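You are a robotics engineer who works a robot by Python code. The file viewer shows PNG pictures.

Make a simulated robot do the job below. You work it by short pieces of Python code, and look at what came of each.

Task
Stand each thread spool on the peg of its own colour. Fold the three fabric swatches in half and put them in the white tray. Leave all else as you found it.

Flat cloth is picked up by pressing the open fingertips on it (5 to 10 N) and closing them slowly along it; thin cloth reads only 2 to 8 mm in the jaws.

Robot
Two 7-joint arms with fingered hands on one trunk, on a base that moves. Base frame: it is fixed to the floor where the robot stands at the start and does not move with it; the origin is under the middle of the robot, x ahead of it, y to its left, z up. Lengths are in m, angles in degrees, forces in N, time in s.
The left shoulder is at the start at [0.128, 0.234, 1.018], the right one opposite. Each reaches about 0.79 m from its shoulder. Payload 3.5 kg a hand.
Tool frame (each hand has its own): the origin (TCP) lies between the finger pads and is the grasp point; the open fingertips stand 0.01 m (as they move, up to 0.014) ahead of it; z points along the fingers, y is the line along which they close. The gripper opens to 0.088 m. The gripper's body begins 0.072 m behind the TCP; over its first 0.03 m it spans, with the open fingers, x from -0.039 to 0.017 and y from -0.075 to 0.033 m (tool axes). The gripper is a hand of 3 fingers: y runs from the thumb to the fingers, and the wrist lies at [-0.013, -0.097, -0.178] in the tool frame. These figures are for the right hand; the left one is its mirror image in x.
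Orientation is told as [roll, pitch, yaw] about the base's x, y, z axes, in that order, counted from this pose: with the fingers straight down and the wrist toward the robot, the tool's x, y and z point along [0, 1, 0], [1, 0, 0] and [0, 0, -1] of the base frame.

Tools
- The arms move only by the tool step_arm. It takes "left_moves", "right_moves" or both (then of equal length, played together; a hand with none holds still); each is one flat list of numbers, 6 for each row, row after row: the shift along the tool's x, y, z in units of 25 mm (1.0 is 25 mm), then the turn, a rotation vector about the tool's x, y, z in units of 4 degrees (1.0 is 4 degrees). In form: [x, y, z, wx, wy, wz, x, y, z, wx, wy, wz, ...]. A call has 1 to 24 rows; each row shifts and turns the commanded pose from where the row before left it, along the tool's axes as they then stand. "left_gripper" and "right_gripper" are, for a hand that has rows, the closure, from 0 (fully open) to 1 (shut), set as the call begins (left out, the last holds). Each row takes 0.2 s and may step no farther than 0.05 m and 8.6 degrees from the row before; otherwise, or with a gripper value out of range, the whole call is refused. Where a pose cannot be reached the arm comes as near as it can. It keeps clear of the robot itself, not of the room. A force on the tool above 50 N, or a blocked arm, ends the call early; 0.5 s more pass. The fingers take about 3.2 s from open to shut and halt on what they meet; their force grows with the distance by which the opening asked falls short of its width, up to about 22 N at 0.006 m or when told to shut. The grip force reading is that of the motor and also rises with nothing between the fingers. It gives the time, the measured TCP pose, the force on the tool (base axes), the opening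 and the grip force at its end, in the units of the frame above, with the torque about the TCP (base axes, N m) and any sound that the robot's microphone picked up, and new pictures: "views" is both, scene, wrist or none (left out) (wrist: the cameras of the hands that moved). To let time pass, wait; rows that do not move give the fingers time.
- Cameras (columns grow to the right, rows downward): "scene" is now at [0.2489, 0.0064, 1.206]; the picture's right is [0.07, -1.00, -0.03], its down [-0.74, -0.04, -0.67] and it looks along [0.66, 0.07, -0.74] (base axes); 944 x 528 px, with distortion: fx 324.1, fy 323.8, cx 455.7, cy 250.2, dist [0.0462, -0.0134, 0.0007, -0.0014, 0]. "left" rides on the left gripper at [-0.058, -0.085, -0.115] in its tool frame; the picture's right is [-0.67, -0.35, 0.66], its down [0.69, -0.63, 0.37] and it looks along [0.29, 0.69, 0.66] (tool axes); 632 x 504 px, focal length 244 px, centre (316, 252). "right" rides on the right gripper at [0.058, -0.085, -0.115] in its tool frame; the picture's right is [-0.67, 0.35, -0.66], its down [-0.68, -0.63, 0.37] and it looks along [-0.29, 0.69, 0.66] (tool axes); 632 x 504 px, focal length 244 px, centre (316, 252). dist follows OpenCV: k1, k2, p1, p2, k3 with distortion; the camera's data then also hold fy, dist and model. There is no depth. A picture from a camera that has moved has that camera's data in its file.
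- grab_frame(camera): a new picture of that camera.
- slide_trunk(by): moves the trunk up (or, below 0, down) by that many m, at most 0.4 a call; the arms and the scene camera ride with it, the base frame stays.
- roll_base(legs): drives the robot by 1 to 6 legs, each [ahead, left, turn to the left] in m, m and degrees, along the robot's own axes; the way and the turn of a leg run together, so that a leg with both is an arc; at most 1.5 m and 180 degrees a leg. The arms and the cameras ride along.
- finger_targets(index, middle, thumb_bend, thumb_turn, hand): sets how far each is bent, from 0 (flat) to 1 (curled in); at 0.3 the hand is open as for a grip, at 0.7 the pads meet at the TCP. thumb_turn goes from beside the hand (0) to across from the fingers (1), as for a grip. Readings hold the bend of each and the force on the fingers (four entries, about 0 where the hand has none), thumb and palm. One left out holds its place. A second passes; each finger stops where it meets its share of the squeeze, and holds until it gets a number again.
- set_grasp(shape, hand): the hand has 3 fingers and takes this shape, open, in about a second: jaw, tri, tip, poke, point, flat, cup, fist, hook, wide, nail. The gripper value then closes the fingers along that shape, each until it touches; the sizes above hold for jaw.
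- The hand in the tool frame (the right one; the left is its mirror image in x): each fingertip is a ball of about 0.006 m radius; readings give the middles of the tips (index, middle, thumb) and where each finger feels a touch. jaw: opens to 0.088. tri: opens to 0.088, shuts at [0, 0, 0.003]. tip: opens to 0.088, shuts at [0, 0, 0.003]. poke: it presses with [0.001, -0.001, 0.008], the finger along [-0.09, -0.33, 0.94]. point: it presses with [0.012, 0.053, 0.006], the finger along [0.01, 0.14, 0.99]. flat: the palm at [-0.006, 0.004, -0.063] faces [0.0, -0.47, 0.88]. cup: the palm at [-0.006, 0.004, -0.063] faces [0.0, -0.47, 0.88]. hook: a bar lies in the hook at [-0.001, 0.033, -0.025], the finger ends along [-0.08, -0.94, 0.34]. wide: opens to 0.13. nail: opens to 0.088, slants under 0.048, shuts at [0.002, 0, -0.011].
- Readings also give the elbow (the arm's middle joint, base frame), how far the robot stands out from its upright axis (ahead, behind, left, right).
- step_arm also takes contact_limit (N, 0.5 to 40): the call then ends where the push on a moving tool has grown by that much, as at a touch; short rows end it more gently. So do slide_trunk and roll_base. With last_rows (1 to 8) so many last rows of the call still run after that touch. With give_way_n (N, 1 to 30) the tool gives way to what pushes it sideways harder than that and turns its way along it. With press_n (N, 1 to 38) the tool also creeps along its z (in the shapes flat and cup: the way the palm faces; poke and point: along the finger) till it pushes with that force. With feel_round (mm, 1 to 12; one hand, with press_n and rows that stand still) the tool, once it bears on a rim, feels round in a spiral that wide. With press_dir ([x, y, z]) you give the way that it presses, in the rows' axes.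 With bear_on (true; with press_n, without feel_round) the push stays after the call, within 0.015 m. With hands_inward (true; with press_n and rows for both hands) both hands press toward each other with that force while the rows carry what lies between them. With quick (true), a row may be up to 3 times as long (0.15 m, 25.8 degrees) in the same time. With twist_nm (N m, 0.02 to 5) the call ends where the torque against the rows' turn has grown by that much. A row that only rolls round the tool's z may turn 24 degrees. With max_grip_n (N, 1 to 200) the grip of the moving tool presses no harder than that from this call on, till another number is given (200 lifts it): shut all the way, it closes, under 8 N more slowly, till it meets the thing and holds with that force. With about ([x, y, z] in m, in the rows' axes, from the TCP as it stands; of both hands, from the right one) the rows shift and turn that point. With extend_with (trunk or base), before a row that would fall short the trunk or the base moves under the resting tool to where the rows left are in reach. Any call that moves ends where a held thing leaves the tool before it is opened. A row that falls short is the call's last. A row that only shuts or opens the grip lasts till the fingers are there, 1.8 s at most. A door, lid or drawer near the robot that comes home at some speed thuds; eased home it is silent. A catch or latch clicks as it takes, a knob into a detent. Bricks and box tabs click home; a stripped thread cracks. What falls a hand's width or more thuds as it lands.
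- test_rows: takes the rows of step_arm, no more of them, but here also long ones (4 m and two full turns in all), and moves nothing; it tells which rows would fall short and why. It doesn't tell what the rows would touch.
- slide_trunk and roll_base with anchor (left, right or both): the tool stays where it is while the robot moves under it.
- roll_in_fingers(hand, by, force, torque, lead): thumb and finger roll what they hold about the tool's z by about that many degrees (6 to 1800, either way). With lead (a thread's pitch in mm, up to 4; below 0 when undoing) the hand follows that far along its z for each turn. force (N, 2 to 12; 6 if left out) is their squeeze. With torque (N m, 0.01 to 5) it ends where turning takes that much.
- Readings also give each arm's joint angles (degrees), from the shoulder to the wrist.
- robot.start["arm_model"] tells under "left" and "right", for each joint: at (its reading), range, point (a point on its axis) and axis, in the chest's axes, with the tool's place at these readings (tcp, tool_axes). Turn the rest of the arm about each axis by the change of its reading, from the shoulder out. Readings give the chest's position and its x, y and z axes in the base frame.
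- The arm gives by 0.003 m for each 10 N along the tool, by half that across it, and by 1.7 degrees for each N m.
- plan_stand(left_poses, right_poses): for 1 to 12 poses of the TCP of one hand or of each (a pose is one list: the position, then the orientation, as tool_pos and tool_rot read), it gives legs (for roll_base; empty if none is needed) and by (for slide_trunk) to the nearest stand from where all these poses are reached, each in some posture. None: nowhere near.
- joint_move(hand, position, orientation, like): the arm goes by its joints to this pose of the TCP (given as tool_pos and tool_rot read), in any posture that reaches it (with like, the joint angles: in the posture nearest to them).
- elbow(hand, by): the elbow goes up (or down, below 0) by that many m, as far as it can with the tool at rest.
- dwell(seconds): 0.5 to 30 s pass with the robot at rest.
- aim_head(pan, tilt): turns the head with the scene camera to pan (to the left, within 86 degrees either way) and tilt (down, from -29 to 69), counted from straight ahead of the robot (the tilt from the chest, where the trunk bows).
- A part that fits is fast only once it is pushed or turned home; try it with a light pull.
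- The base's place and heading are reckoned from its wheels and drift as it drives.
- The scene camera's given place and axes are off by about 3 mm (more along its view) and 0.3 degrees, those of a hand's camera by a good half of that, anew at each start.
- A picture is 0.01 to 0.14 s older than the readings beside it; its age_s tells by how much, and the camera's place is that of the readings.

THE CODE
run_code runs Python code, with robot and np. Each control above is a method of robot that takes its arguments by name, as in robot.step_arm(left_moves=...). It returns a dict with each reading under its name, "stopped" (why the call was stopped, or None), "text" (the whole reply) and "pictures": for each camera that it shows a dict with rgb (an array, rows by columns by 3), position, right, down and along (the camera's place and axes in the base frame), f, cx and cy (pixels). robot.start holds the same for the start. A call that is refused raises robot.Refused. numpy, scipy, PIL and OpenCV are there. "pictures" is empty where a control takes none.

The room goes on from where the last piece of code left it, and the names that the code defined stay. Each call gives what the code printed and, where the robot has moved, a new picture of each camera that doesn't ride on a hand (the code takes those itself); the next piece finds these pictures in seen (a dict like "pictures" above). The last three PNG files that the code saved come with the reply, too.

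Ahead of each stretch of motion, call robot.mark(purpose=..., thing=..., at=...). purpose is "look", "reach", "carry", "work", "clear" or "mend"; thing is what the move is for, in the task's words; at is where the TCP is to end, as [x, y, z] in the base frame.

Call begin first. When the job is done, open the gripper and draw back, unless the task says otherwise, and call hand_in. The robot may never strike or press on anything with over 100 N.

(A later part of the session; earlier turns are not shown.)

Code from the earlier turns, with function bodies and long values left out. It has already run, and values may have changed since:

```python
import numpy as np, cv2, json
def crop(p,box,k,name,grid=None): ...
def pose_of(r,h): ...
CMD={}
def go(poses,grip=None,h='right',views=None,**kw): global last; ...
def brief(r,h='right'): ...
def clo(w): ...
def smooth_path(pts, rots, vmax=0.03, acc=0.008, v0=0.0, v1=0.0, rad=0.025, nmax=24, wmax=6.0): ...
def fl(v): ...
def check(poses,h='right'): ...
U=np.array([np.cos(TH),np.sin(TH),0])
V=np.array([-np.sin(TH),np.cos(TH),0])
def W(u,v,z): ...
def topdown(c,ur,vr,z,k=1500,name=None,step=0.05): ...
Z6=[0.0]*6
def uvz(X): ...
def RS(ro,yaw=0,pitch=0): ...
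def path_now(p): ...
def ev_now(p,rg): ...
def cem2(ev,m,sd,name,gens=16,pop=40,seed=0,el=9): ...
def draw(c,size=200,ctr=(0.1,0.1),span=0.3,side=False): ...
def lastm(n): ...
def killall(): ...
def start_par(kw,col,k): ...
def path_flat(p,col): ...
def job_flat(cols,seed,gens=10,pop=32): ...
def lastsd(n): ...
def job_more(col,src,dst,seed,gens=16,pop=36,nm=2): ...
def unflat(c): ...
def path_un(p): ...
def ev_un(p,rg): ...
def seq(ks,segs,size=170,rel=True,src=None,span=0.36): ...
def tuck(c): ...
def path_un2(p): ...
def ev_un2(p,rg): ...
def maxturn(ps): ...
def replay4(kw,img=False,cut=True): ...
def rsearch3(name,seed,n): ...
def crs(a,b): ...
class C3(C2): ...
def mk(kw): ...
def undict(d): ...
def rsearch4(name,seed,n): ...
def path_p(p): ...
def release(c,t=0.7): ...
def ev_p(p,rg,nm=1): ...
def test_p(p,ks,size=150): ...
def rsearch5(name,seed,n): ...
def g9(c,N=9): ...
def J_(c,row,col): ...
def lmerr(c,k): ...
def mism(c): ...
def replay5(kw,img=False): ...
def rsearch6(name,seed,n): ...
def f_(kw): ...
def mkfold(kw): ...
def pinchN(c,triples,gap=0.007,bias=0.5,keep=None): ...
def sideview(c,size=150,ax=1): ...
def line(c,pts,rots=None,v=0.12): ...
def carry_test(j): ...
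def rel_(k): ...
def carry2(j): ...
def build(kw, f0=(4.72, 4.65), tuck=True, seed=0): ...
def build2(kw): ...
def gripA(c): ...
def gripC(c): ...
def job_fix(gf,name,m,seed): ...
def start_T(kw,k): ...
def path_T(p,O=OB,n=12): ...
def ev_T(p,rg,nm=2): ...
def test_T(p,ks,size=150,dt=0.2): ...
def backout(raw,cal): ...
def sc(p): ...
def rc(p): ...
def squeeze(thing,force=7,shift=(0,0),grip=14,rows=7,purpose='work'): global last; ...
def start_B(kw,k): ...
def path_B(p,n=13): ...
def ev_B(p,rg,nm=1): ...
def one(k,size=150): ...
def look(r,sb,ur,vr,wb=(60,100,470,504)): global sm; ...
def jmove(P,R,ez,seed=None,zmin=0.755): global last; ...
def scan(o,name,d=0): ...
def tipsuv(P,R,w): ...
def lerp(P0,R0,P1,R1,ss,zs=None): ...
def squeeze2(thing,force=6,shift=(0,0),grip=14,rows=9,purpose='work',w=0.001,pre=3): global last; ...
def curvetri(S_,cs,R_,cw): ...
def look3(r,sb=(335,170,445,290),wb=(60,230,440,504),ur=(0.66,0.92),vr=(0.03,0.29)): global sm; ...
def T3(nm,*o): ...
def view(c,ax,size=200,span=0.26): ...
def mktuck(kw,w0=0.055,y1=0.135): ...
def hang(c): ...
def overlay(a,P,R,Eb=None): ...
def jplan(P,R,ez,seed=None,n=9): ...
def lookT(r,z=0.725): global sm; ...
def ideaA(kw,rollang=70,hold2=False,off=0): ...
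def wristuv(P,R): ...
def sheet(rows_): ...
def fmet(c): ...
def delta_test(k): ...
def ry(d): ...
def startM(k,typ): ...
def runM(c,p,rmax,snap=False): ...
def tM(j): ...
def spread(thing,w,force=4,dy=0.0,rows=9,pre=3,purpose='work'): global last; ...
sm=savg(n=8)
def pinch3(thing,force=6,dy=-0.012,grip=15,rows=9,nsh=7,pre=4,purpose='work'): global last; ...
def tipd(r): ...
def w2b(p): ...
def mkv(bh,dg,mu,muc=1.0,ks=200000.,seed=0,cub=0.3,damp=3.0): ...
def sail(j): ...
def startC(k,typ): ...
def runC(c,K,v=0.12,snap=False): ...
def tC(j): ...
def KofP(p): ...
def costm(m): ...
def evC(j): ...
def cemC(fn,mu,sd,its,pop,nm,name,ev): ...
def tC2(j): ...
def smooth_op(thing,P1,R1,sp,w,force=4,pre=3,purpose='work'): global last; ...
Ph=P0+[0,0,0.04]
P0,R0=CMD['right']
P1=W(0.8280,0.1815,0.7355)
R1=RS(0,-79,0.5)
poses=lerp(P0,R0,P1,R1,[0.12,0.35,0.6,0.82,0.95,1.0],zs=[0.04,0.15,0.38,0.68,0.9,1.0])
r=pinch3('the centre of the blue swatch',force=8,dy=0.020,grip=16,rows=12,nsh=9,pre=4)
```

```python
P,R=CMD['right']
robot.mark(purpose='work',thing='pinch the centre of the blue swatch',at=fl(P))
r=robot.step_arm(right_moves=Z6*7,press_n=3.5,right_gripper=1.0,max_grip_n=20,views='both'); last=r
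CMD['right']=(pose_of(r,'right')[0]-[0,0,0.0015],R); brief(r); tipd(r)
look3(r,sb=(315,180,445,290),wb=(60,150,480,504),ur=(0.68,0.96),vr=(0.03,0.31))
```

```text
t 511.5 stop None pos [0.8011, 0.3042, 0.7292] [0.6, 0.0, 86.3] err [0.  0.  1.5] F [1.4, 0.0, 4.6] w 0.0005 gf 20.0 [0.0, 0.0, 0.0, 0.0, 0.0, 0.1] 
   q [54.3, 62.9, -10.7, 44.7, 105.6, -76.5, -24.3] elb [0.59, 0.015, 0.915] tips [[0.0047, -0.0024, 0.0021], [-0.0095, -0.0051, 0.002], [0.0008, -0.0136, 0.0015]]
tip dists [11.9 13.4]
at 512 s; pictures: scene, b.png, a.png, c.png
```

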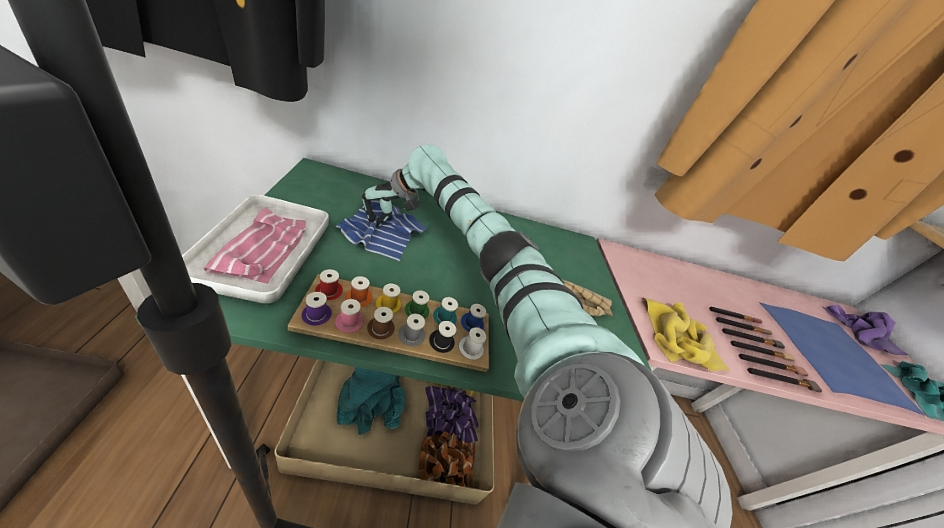

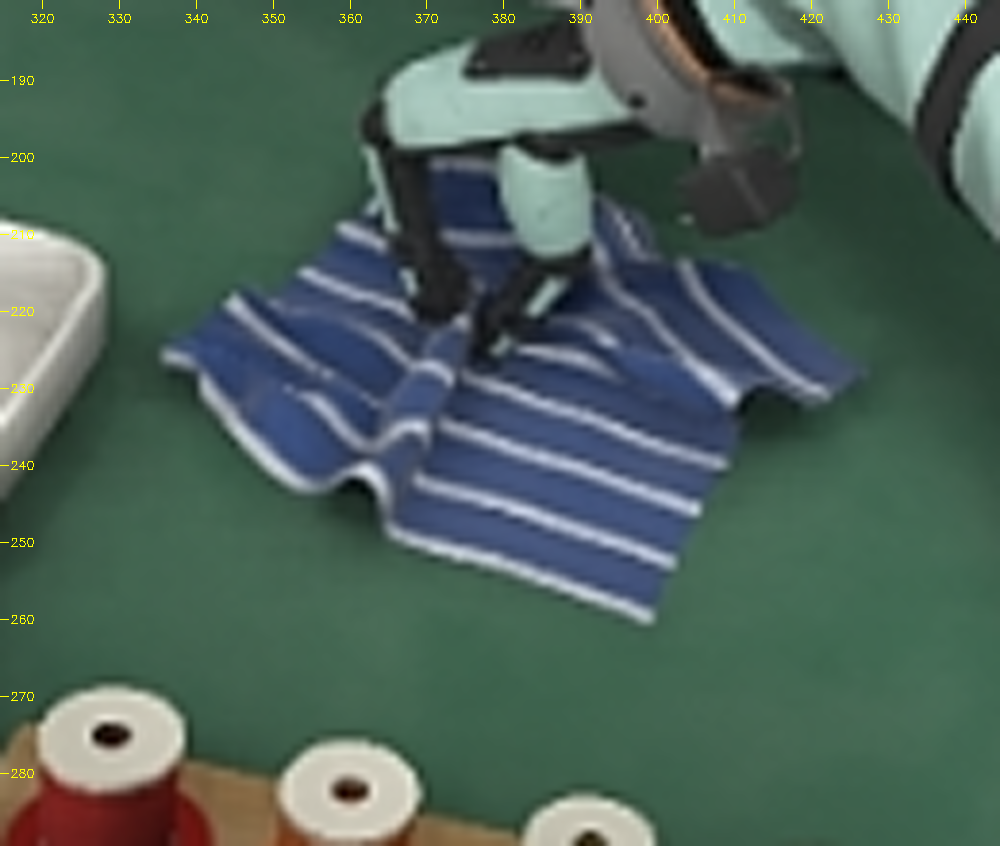

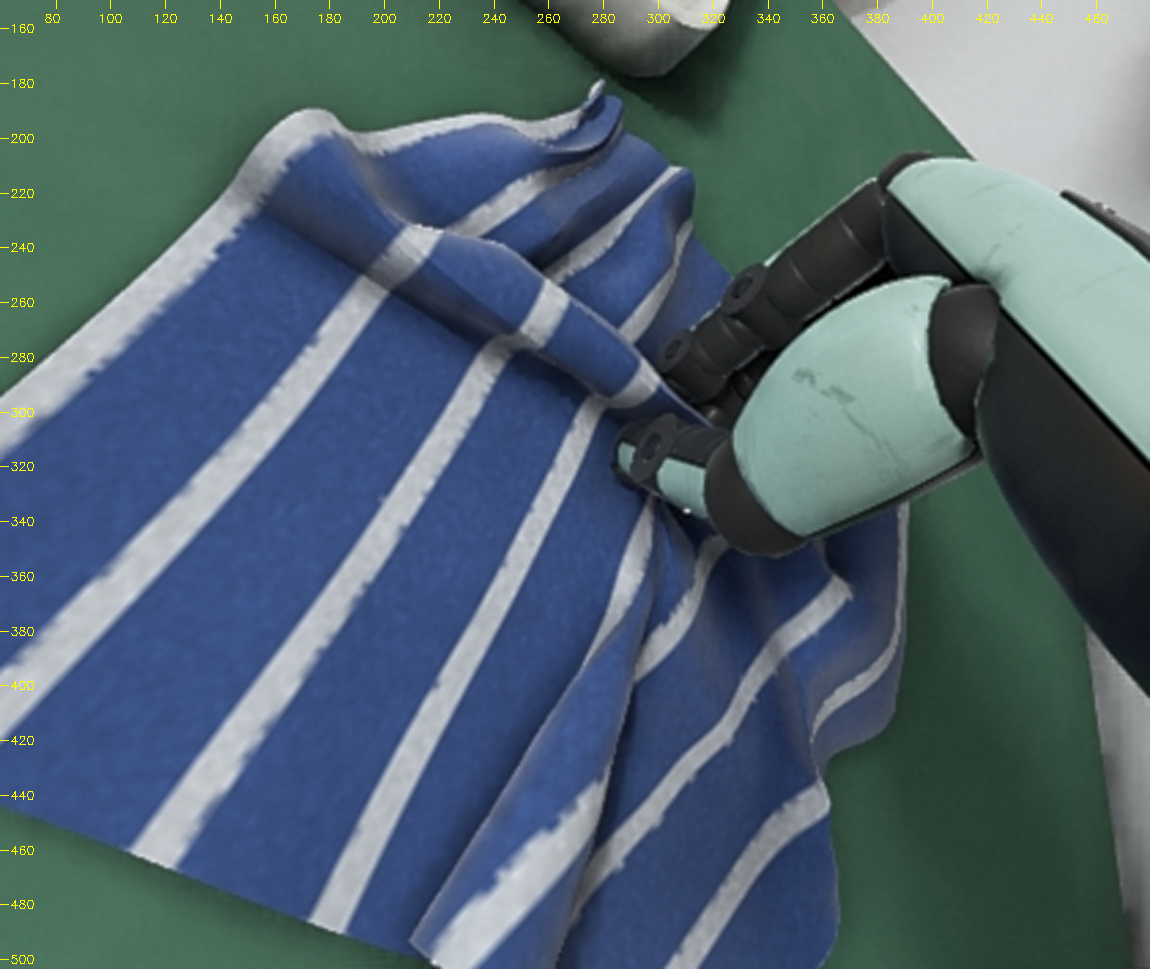

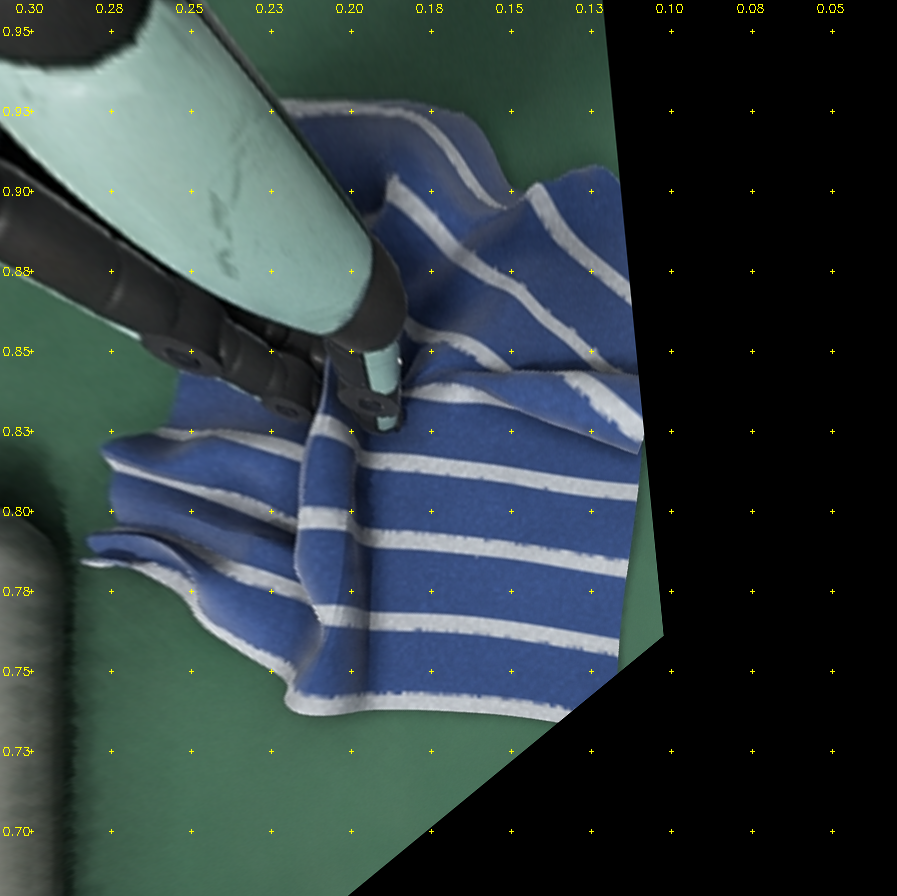

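```python
P0,R0=CMD['right']; yv=R0[:,1]*[1,1,0]; yv/=np.linalg.norm(yv)
R1=RS(0,-81,7); P1=P0-yv*0.0105+[0,0,0.007]
robot.mark(purpose='mend',thing='centre the pinch on the blue swatch',at=fl(P0))
poses=lerp(P0,R0,P1,R1,[0.1,0.35,0.6,0.85,1,1],zs=[0.6,1,1,1,1,1])
r=go(poses,grip=clo(0.021),max_grip_n=20,views='wrist'); brief(r); crop(r['pictures']['right'],(160,180,420,440),3,'d.png',20)
tp=np.array(r['right_fingertips']); Pm,Rm=pose_of(r,'right'); print([uvz(Pm+Rm@t).round(4) for t in tp])
topdown(rc(r['pictures']['right']),(0.72,0.92),(0.09,0.29),0.722,4000,'c.png',step=0.025)
```

```text
t 513.0 stop None pos [0.801, 0.2928, 0.7339] [0.6, -6.5, 88.0] err [ 0.6 -0.9 -0.8] F [1.1, -0.6, -1.2] w 0.0199 gf 0.1 [0.1, 0.1, 0.0, 0.1, 0.0, 0.0] 
   q [46.6, 64.2, -4.4, 50.4, 110.5, -73.3, -29.4] elb [0.59, -0.014, 0.904] tips [[0.0052, 0.0163, 0.0029], [-0.0091, 0.0173, 0.0036], [0.0005, -0.0181, 0.0022]]
[array([0.8287, 0.2079, 0.7329]), array([0.843 , 0.2067, 0.7322]), array([0.8279, 0.1733, 0.7297])]
at 513 s; pictures: scene, d.png, c.png
```

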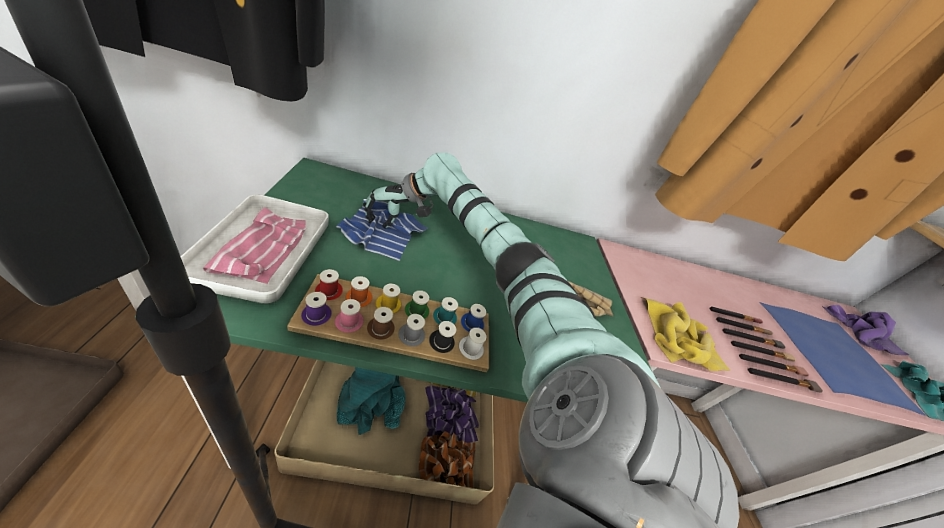

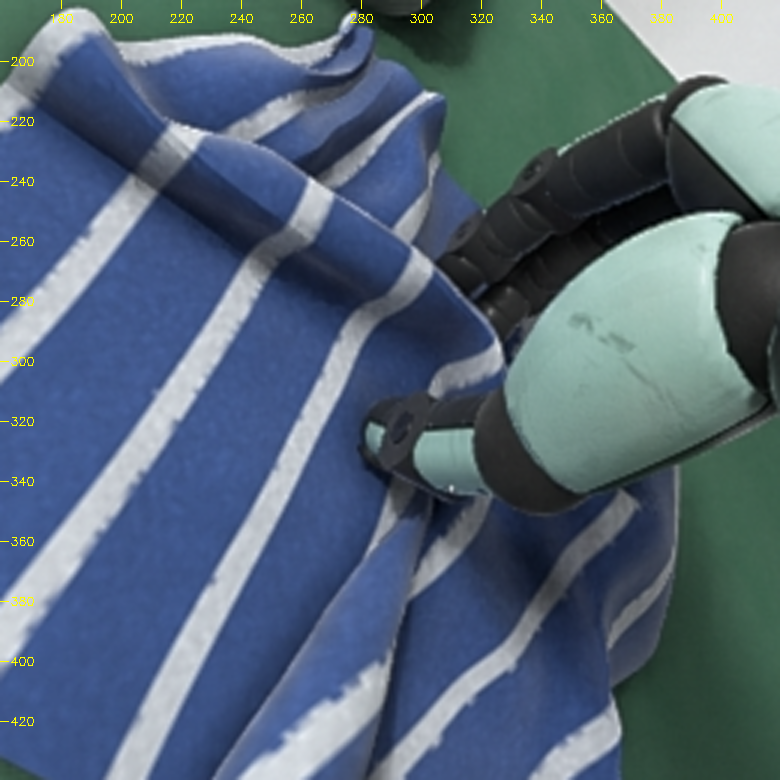

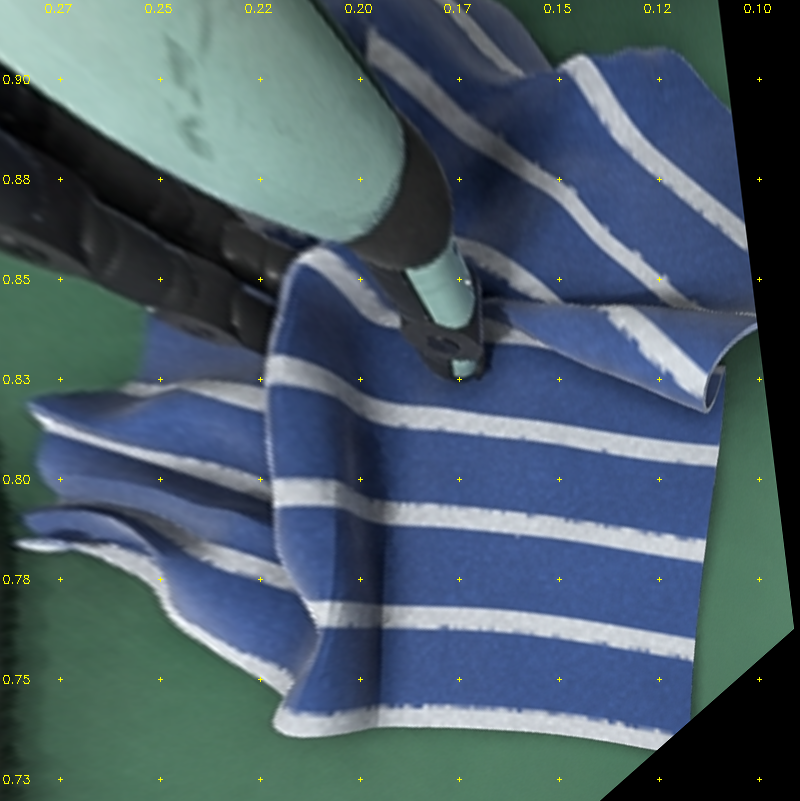

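```python
r=pinch3('the centre of the blue swatch',force=5,dy=0.013,grip=20,rows=9,nsh=4,pre=3)
look3(r,sb=(315,180,445,290),wb=(60,150,480,504),ur=(0.68,0.96),vr=(0.03,0.31))
```

```text
pressed at z 0.7322 [-0.1, -1.9, 4.0]
t 516.2 stop None pos [0.801, 0.3062, 0.731] [0.5, -6.5, 88.0] err [0.  0.  2.1] F [1.4, -2.1, 4.3] w 0.0 gf 19.7 [0.1, 0.0, 0.0, 0.0, 0.0, 0.1] 
   q [50.3, 62.3, -5.7, 46.5, 109.0, -73.3, -30.7] elb [0.588, 0.003, 0.904] tips [[0.0048, -0.0023, 0.0022], [-0.0091, -0.0032, 0.0013], [0.0, -0.0123, 0.001]]
tip dists [11.2 12.9]
at 516 s; pictures: scene, b.png, a.png, c.png
```

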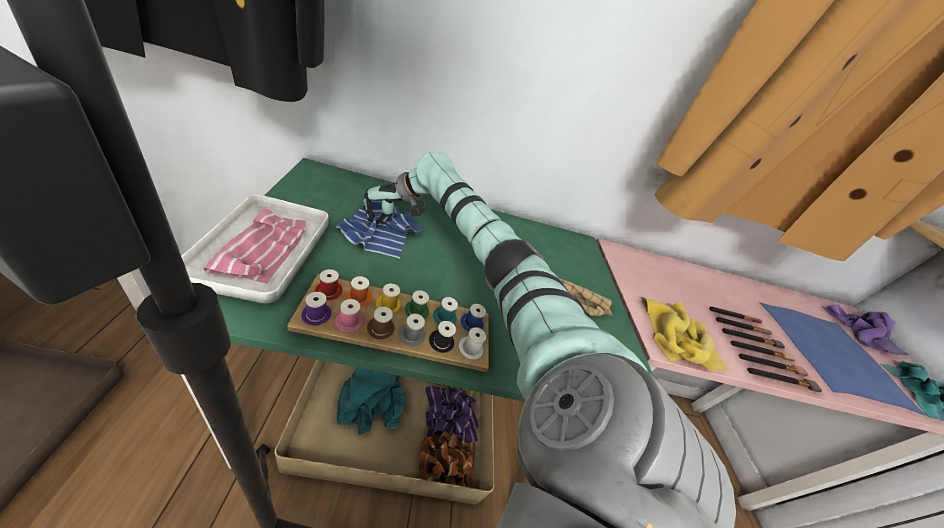

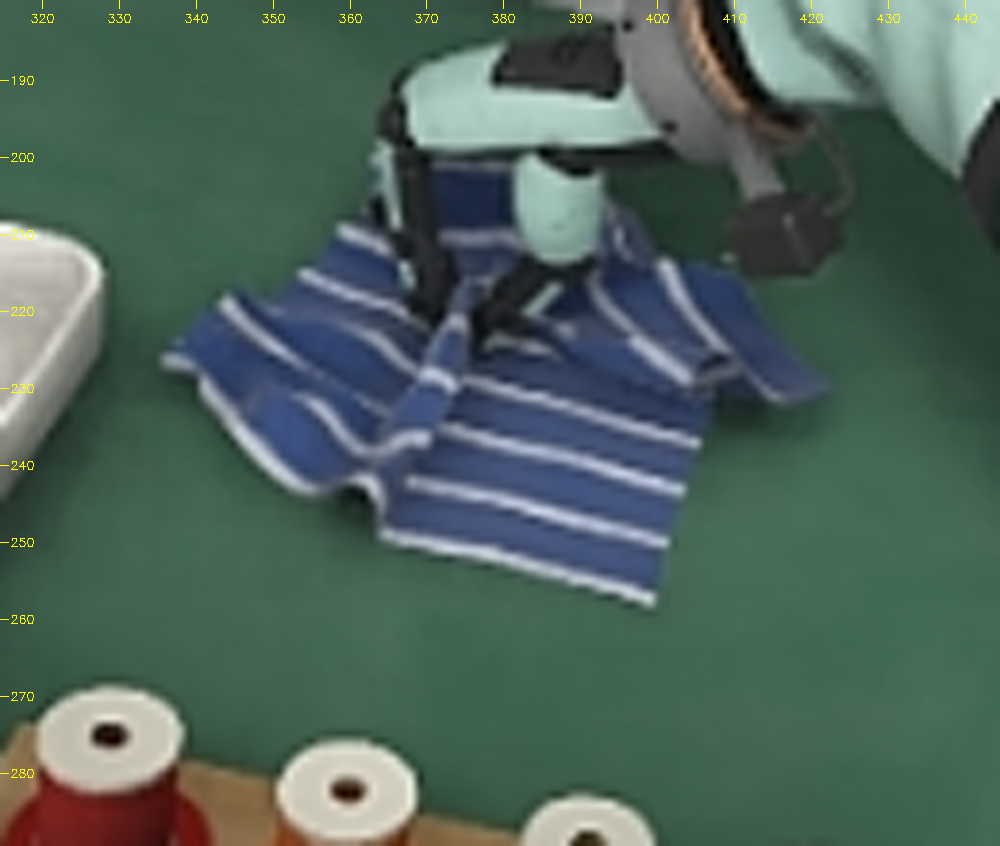

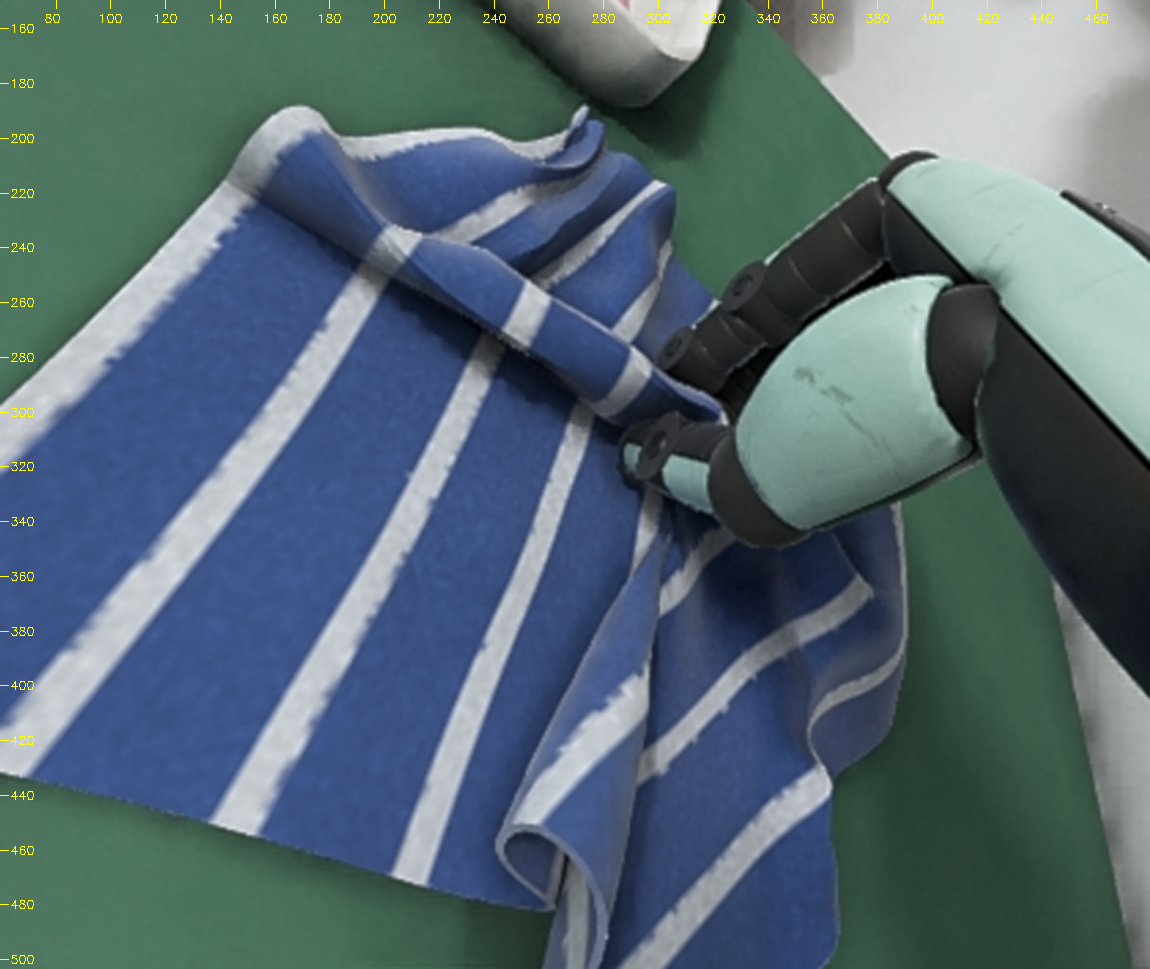

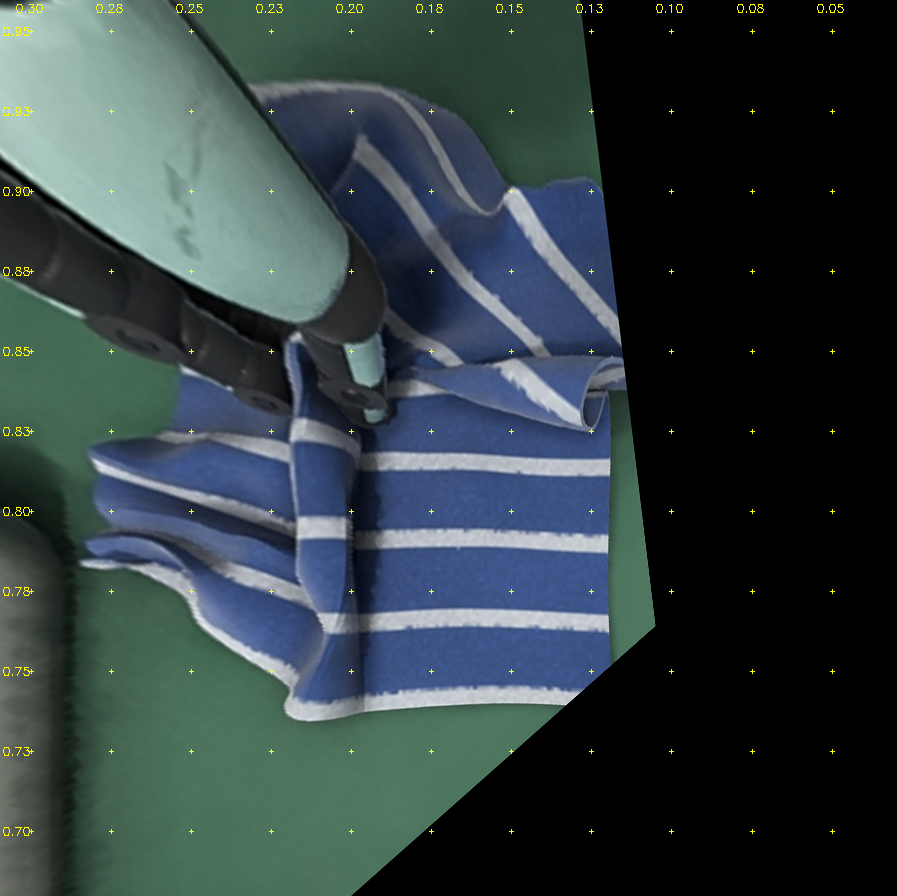

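```python
P0,R0=CMD['right']; print(uvz(P0))
dirv=-(np.sin(np.radians(9))*U+np.cos(np.radians(9))*V)
Pa=P0+dirv*0.03; Pa[2]=0.806; Ra_=RS(0,-81,8)
poses=smooth_path([P0,P0-dirv*0.004+[0,0,0.05],Pa],[(0,R0),(0.5,RS(0,-81,0)),(1,Ra_)],vmax=0.02,acc=0.005,rad=0.03)
mg,er,E,Q,t=check(poses); print(len(poses),round(mg,1),er,uvz(E[-1]).round(3),Q[-1].round(0),t,E[:,2].min(),E[:,2].max())
robot.mark(purpose='work',thing='fold the blue swatch in half over its middle line',at=fl(P0+dirv*0.183+[0,0,0.01]))
r=go(poses,views='both'); brief(r); tipd(r)
look3(r,sb=(325,180,445,280),wb=(100,200,460,504),ur=(0.68,0.96),vr=(0.03,0.31))
```

```text
[0.8329 0.2041 0.7289]
9 44.9 2.2476723682433135e-07 [ 0.59  -0.117  0.933] [ 44.  72.  -1.  59. 115. -78. -21.] every row is in reach 0.9046081073904554 0.9341888542198875
t 518.5 stop None pos [0.8012, 0.2765, 0.8056] [0.7, -7.6, 88.0] err [ 1.2  0.3 -0.4] F [-0.2, 0.2, -1.5] w 0.0 gf 20.3 [0.0, 0.0, 0.0, 0.0, 0.0, 0.0] 
   q [43.9, 71.4, -0.7, 58.6, 115.4, -79.0, -20.8] elb [0.601, -0.041, 0.932] tips [[0.0048, -0.0023, 0.0022], [-0.0091, -0.0032, 0.0013], [-0.0001, -0.012, 0.0019]]
tip dists [10.9 12.6]
at 519 s; pictures: scene, b.png, a.png, c.png
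```

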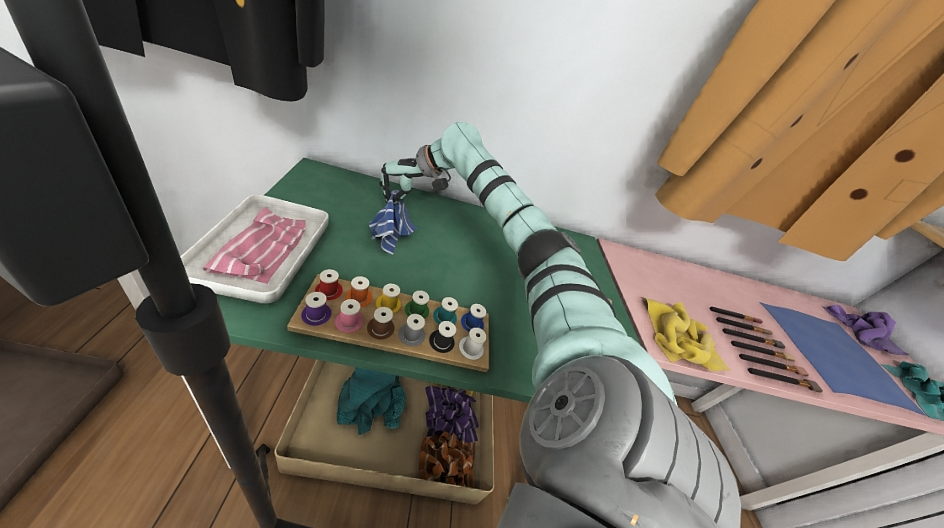

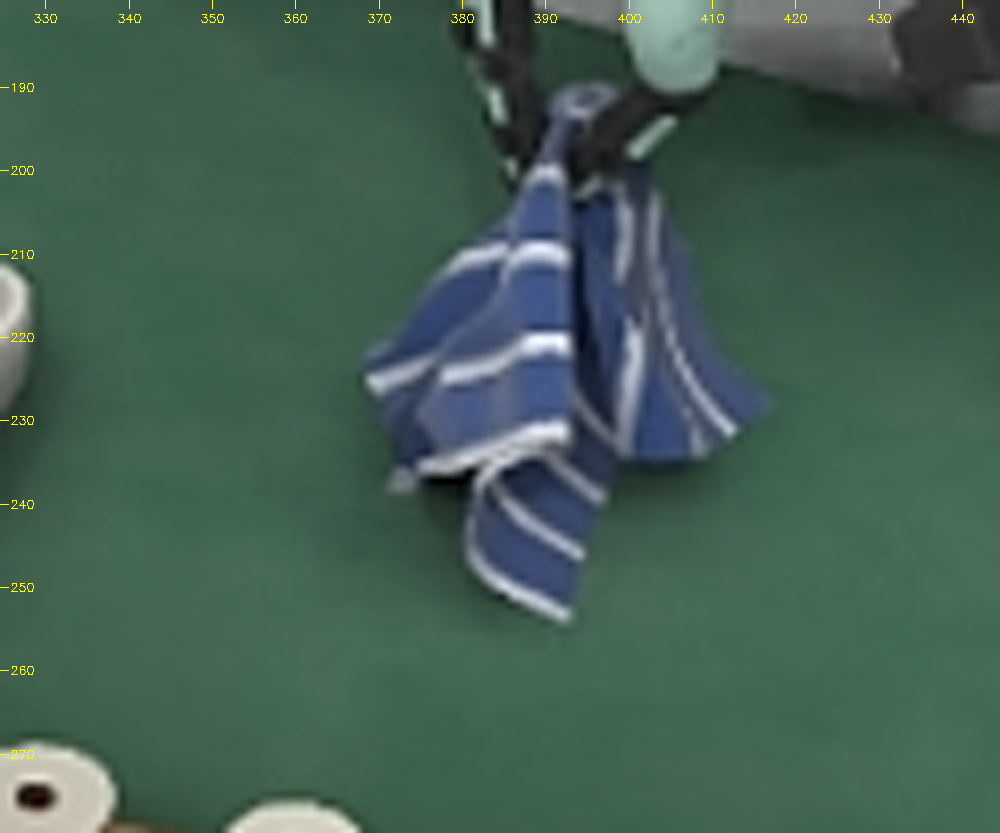

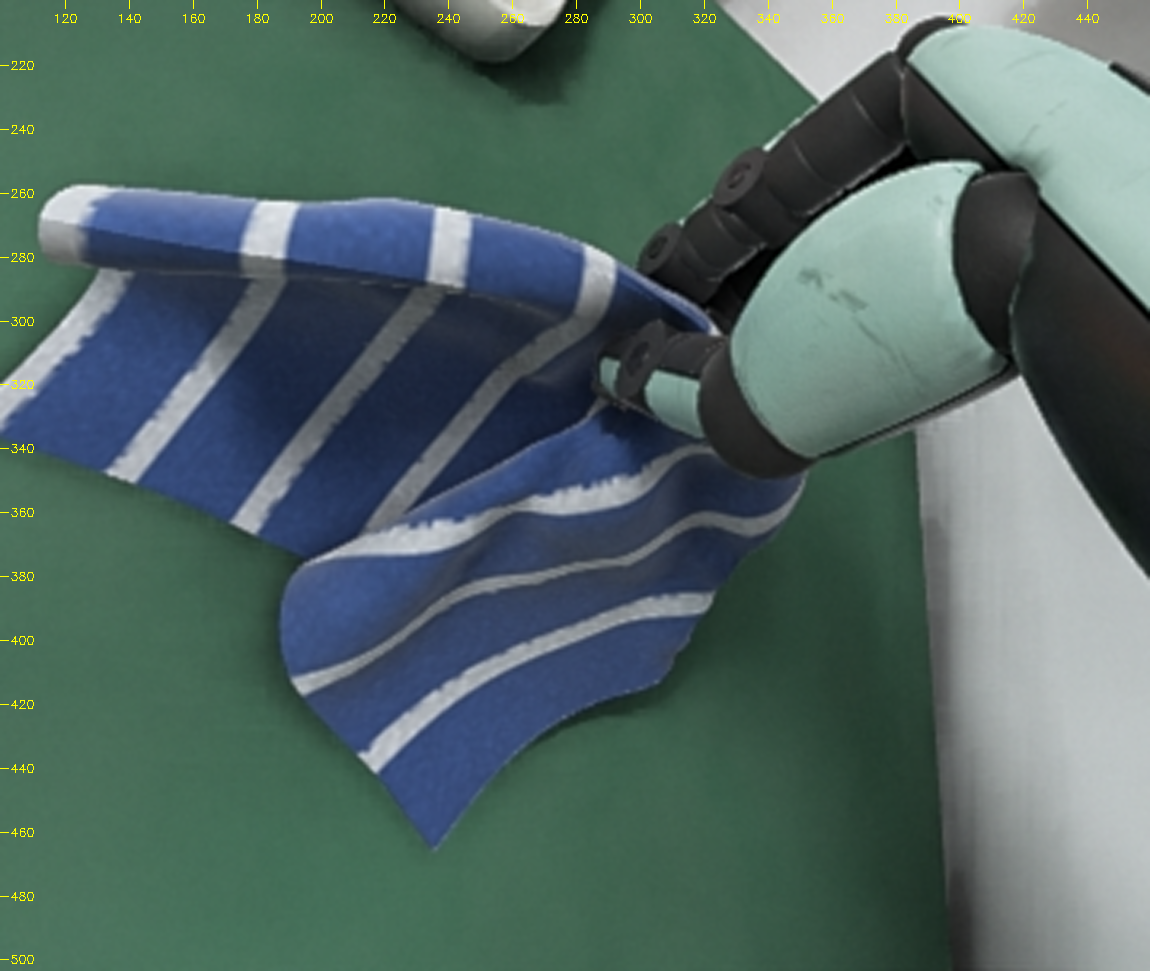

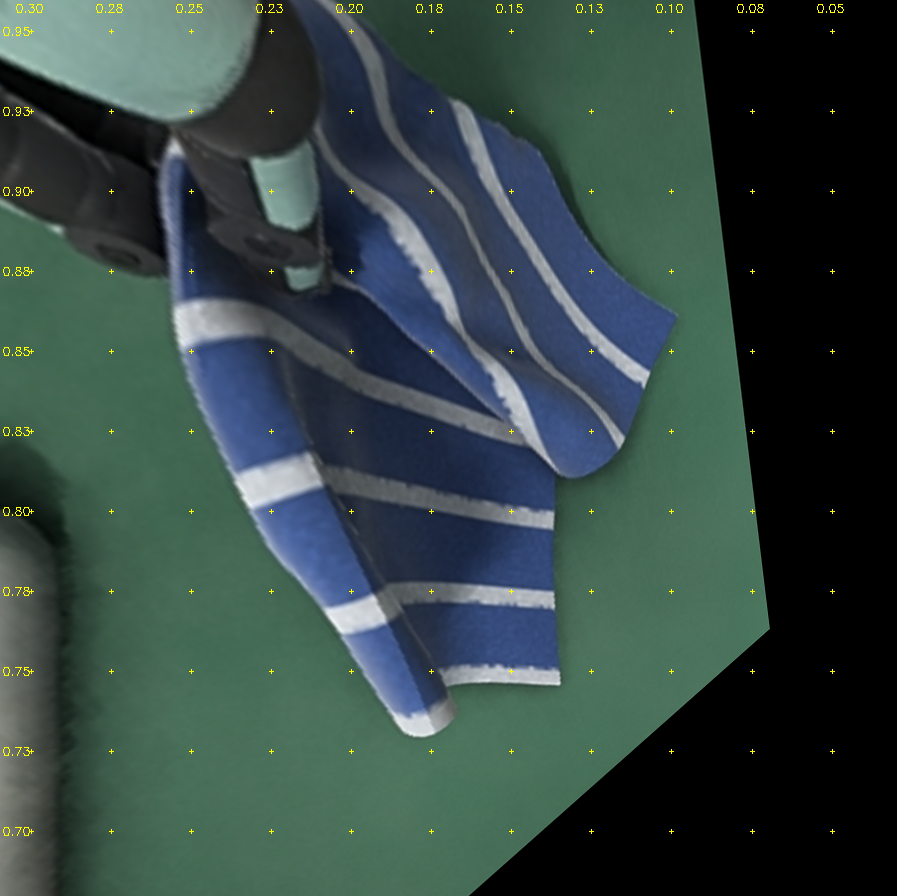

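```python
P0,R0=CMD['right']; print(uvz(P0))
Pb=W(0.815,0.035,0.785); Rb=RS(0,-83,28)
poses=smooth_path([P0,W(0.822,0.105,0.808),Pb],[(0,R0),(1,Rb)],vmax=0.024,acc=0.006,rad=0.04)
mg,er,E,Q,t=check(poses); print(len(poses),round(mg,1),er,uvz(E[-1]).round(3),Q[-1].round(0),t,E[:,2].min(),E[:,2].max())
r=go(poses,views='both'); brief(r); tipd(r)
look3(r,sb=(360,185,480,285),wb=(40,160,460,504),ur=(0.68,0.96),vr=(-0.05,0.23))
```

```text
[0.8282 0.1744 0.806 ]
10 27.8 2.390444214111507e-07 [ 0.534 -0.228  0.876] [  8.  63.  35.  67. 136. -79. -46.] every row is in reach 0.8764137228069113 0.9306597206799632
t 522.0 stop None pos [0.8052, 0.1366, 0.7856] [0.7, -27.6, 89.8] err [0.9 0.4 0.6] F [0.2, 1.4, -1.0] w 0.0 gf 20.1 [0.0, 0.1, 0.0, 0.0, 0.0, 0.0] 
   q [9.1, 62.8, 35.3, 65.9, 135.7, -80.0, -45.0] elb [0.558, -0.157, 0.876] tips [[0.0048, -0.0023, 0.0022], [-0.0091, -0.0032, 0.0013], [-0.0001, -0.012, 0.0019]]
tip dists [10.9 12.6]
at 522 s; pictures: scene, b.png, a.png, c.png
```

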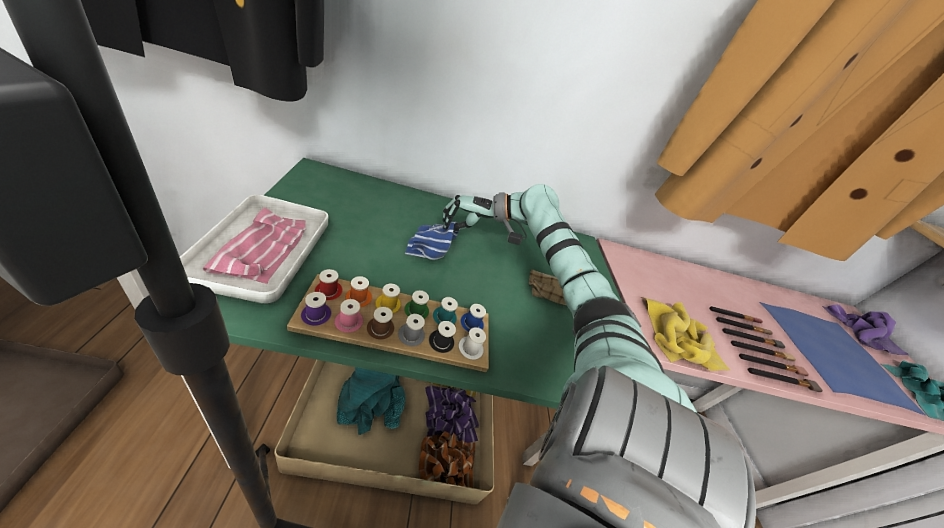

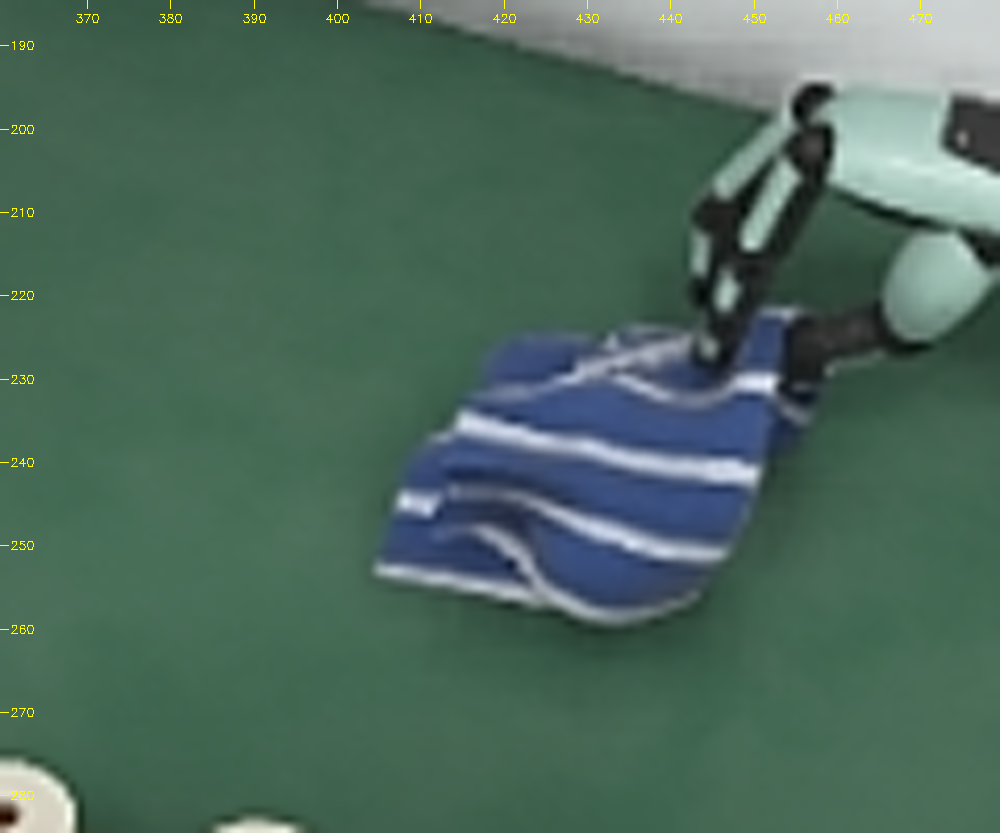

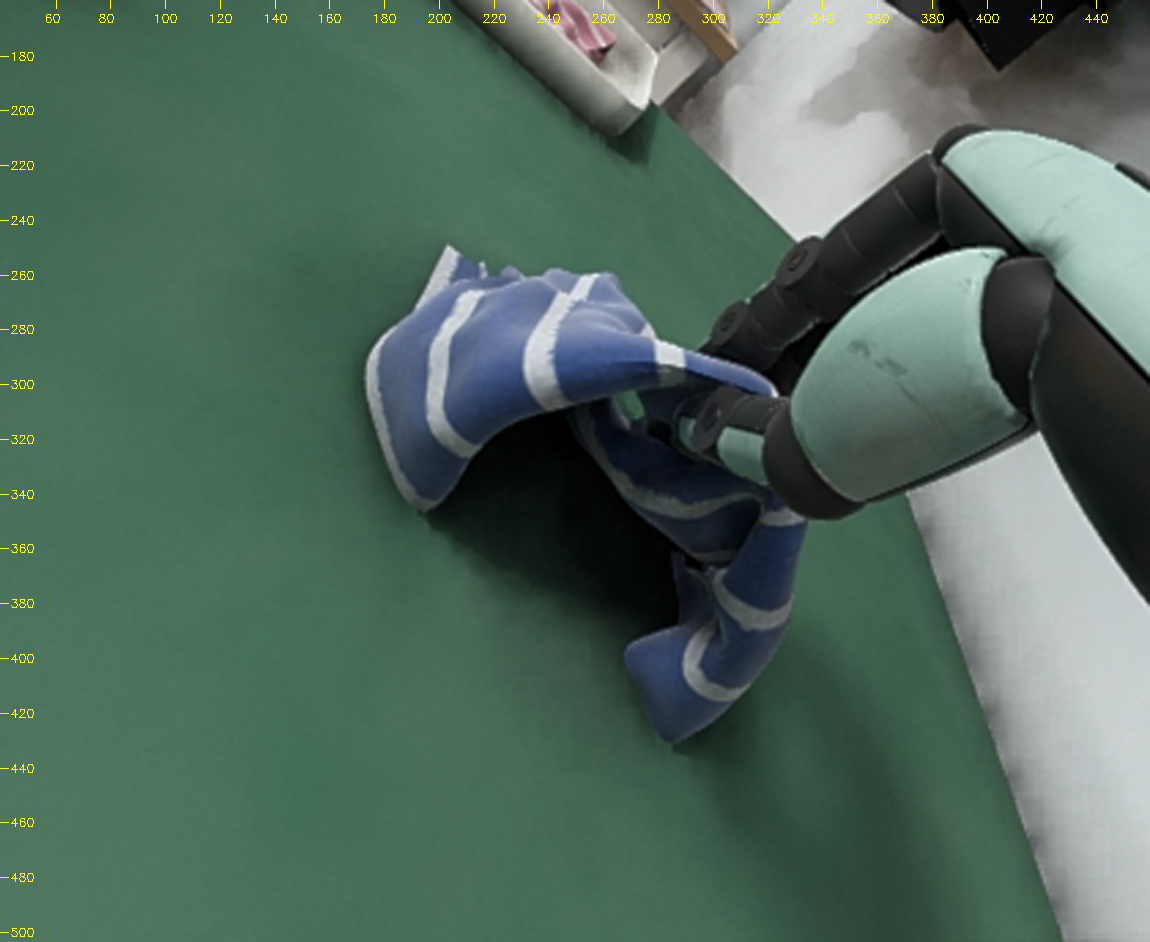

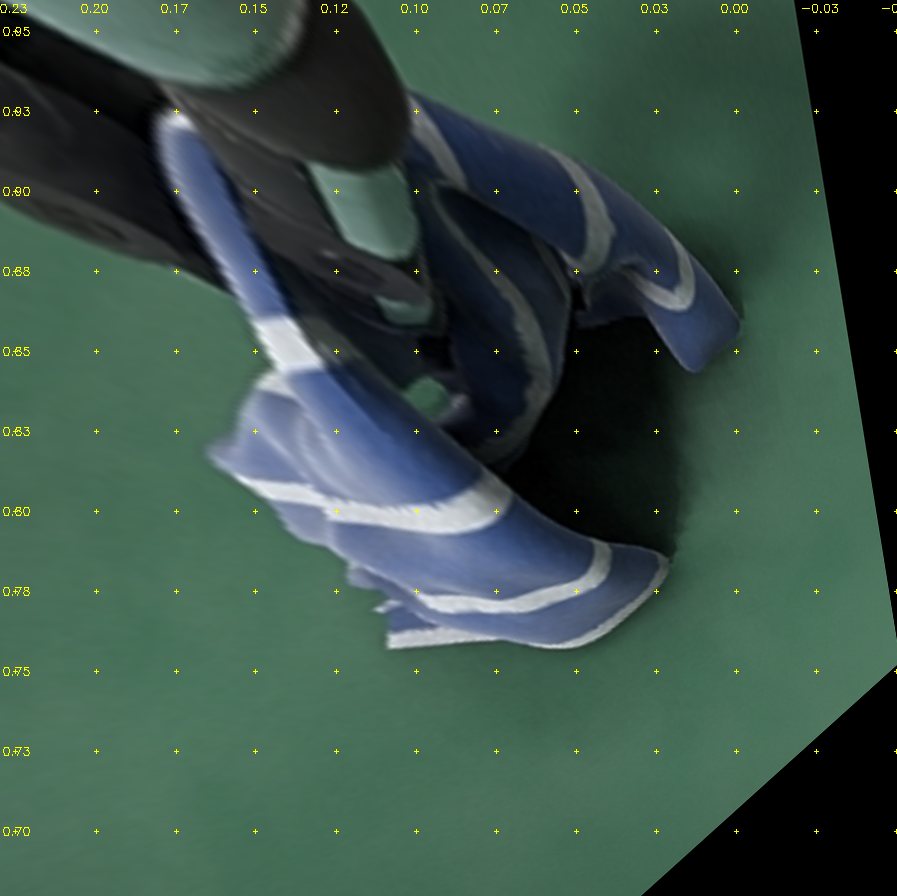

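```python
P0,R0=CMD['right']; print(uvz(P0))
Pb=W(0.874,0.014,0.766); Rb=RS(0,-84,28)
poses=smooth_path([P0,W(0.848,0.027,0.781),Pb],[(0,R0),(1,Rb)],vmax=0.014,acc=0.005,rad=0.03)
mg,er,E,Q,t=check(poses); print(len(poses),round(mg,1),er,uvz(E[-1]).round(3),Q[-1].round(0),t,E[:,2].min(),E[:,2].max())
if mg>8 and 'every row' in t:
    robot.mark(purpose='work',thing='lay the folded blue swatch out flat',at=fl(Pb))
    r=go(poses,views='both'); brief(r); tipd(r)
    look3(r,sb=(380,185,490,275),wb=(40,160,460,504),ur=(0.70,0.98),vr=(-0.08,0.20))
```

```text
[0.815 0.035 0.785]
8 22.3 5.92954501175062e-07 [ 0.582 -0.146  0.918] [ 35.  69.  27.  24. 139. -98. -60.] every row is in reach 0.8750299692882637 0.9181442397531692
t 524.2 stop None pos [0.8672, 0.1235, 0.7654] [0.6, -27.6, 90.7] err [ 1.7  0.8 -0.6] F [-0.1, -0.7, -1.5] w 0.0 gf 19.9 [0.0, 0.0, 0.0, 0.0, 0.0, 0.0] 
   q [37.6, 69.6, 26.3, 20.8, 137.5, -99.6, -60.2] elb [0.598, -0.064, 0.924] tips [[0.0048, -0.0023, 0.0022], [-0.0091, -0.0032, 0.0013], [-0.0001, -0.012, 0.0019]]
tip dists [10.9 12.6]
at 524 s; pictures: scene, b.png, a.png, c.png
```

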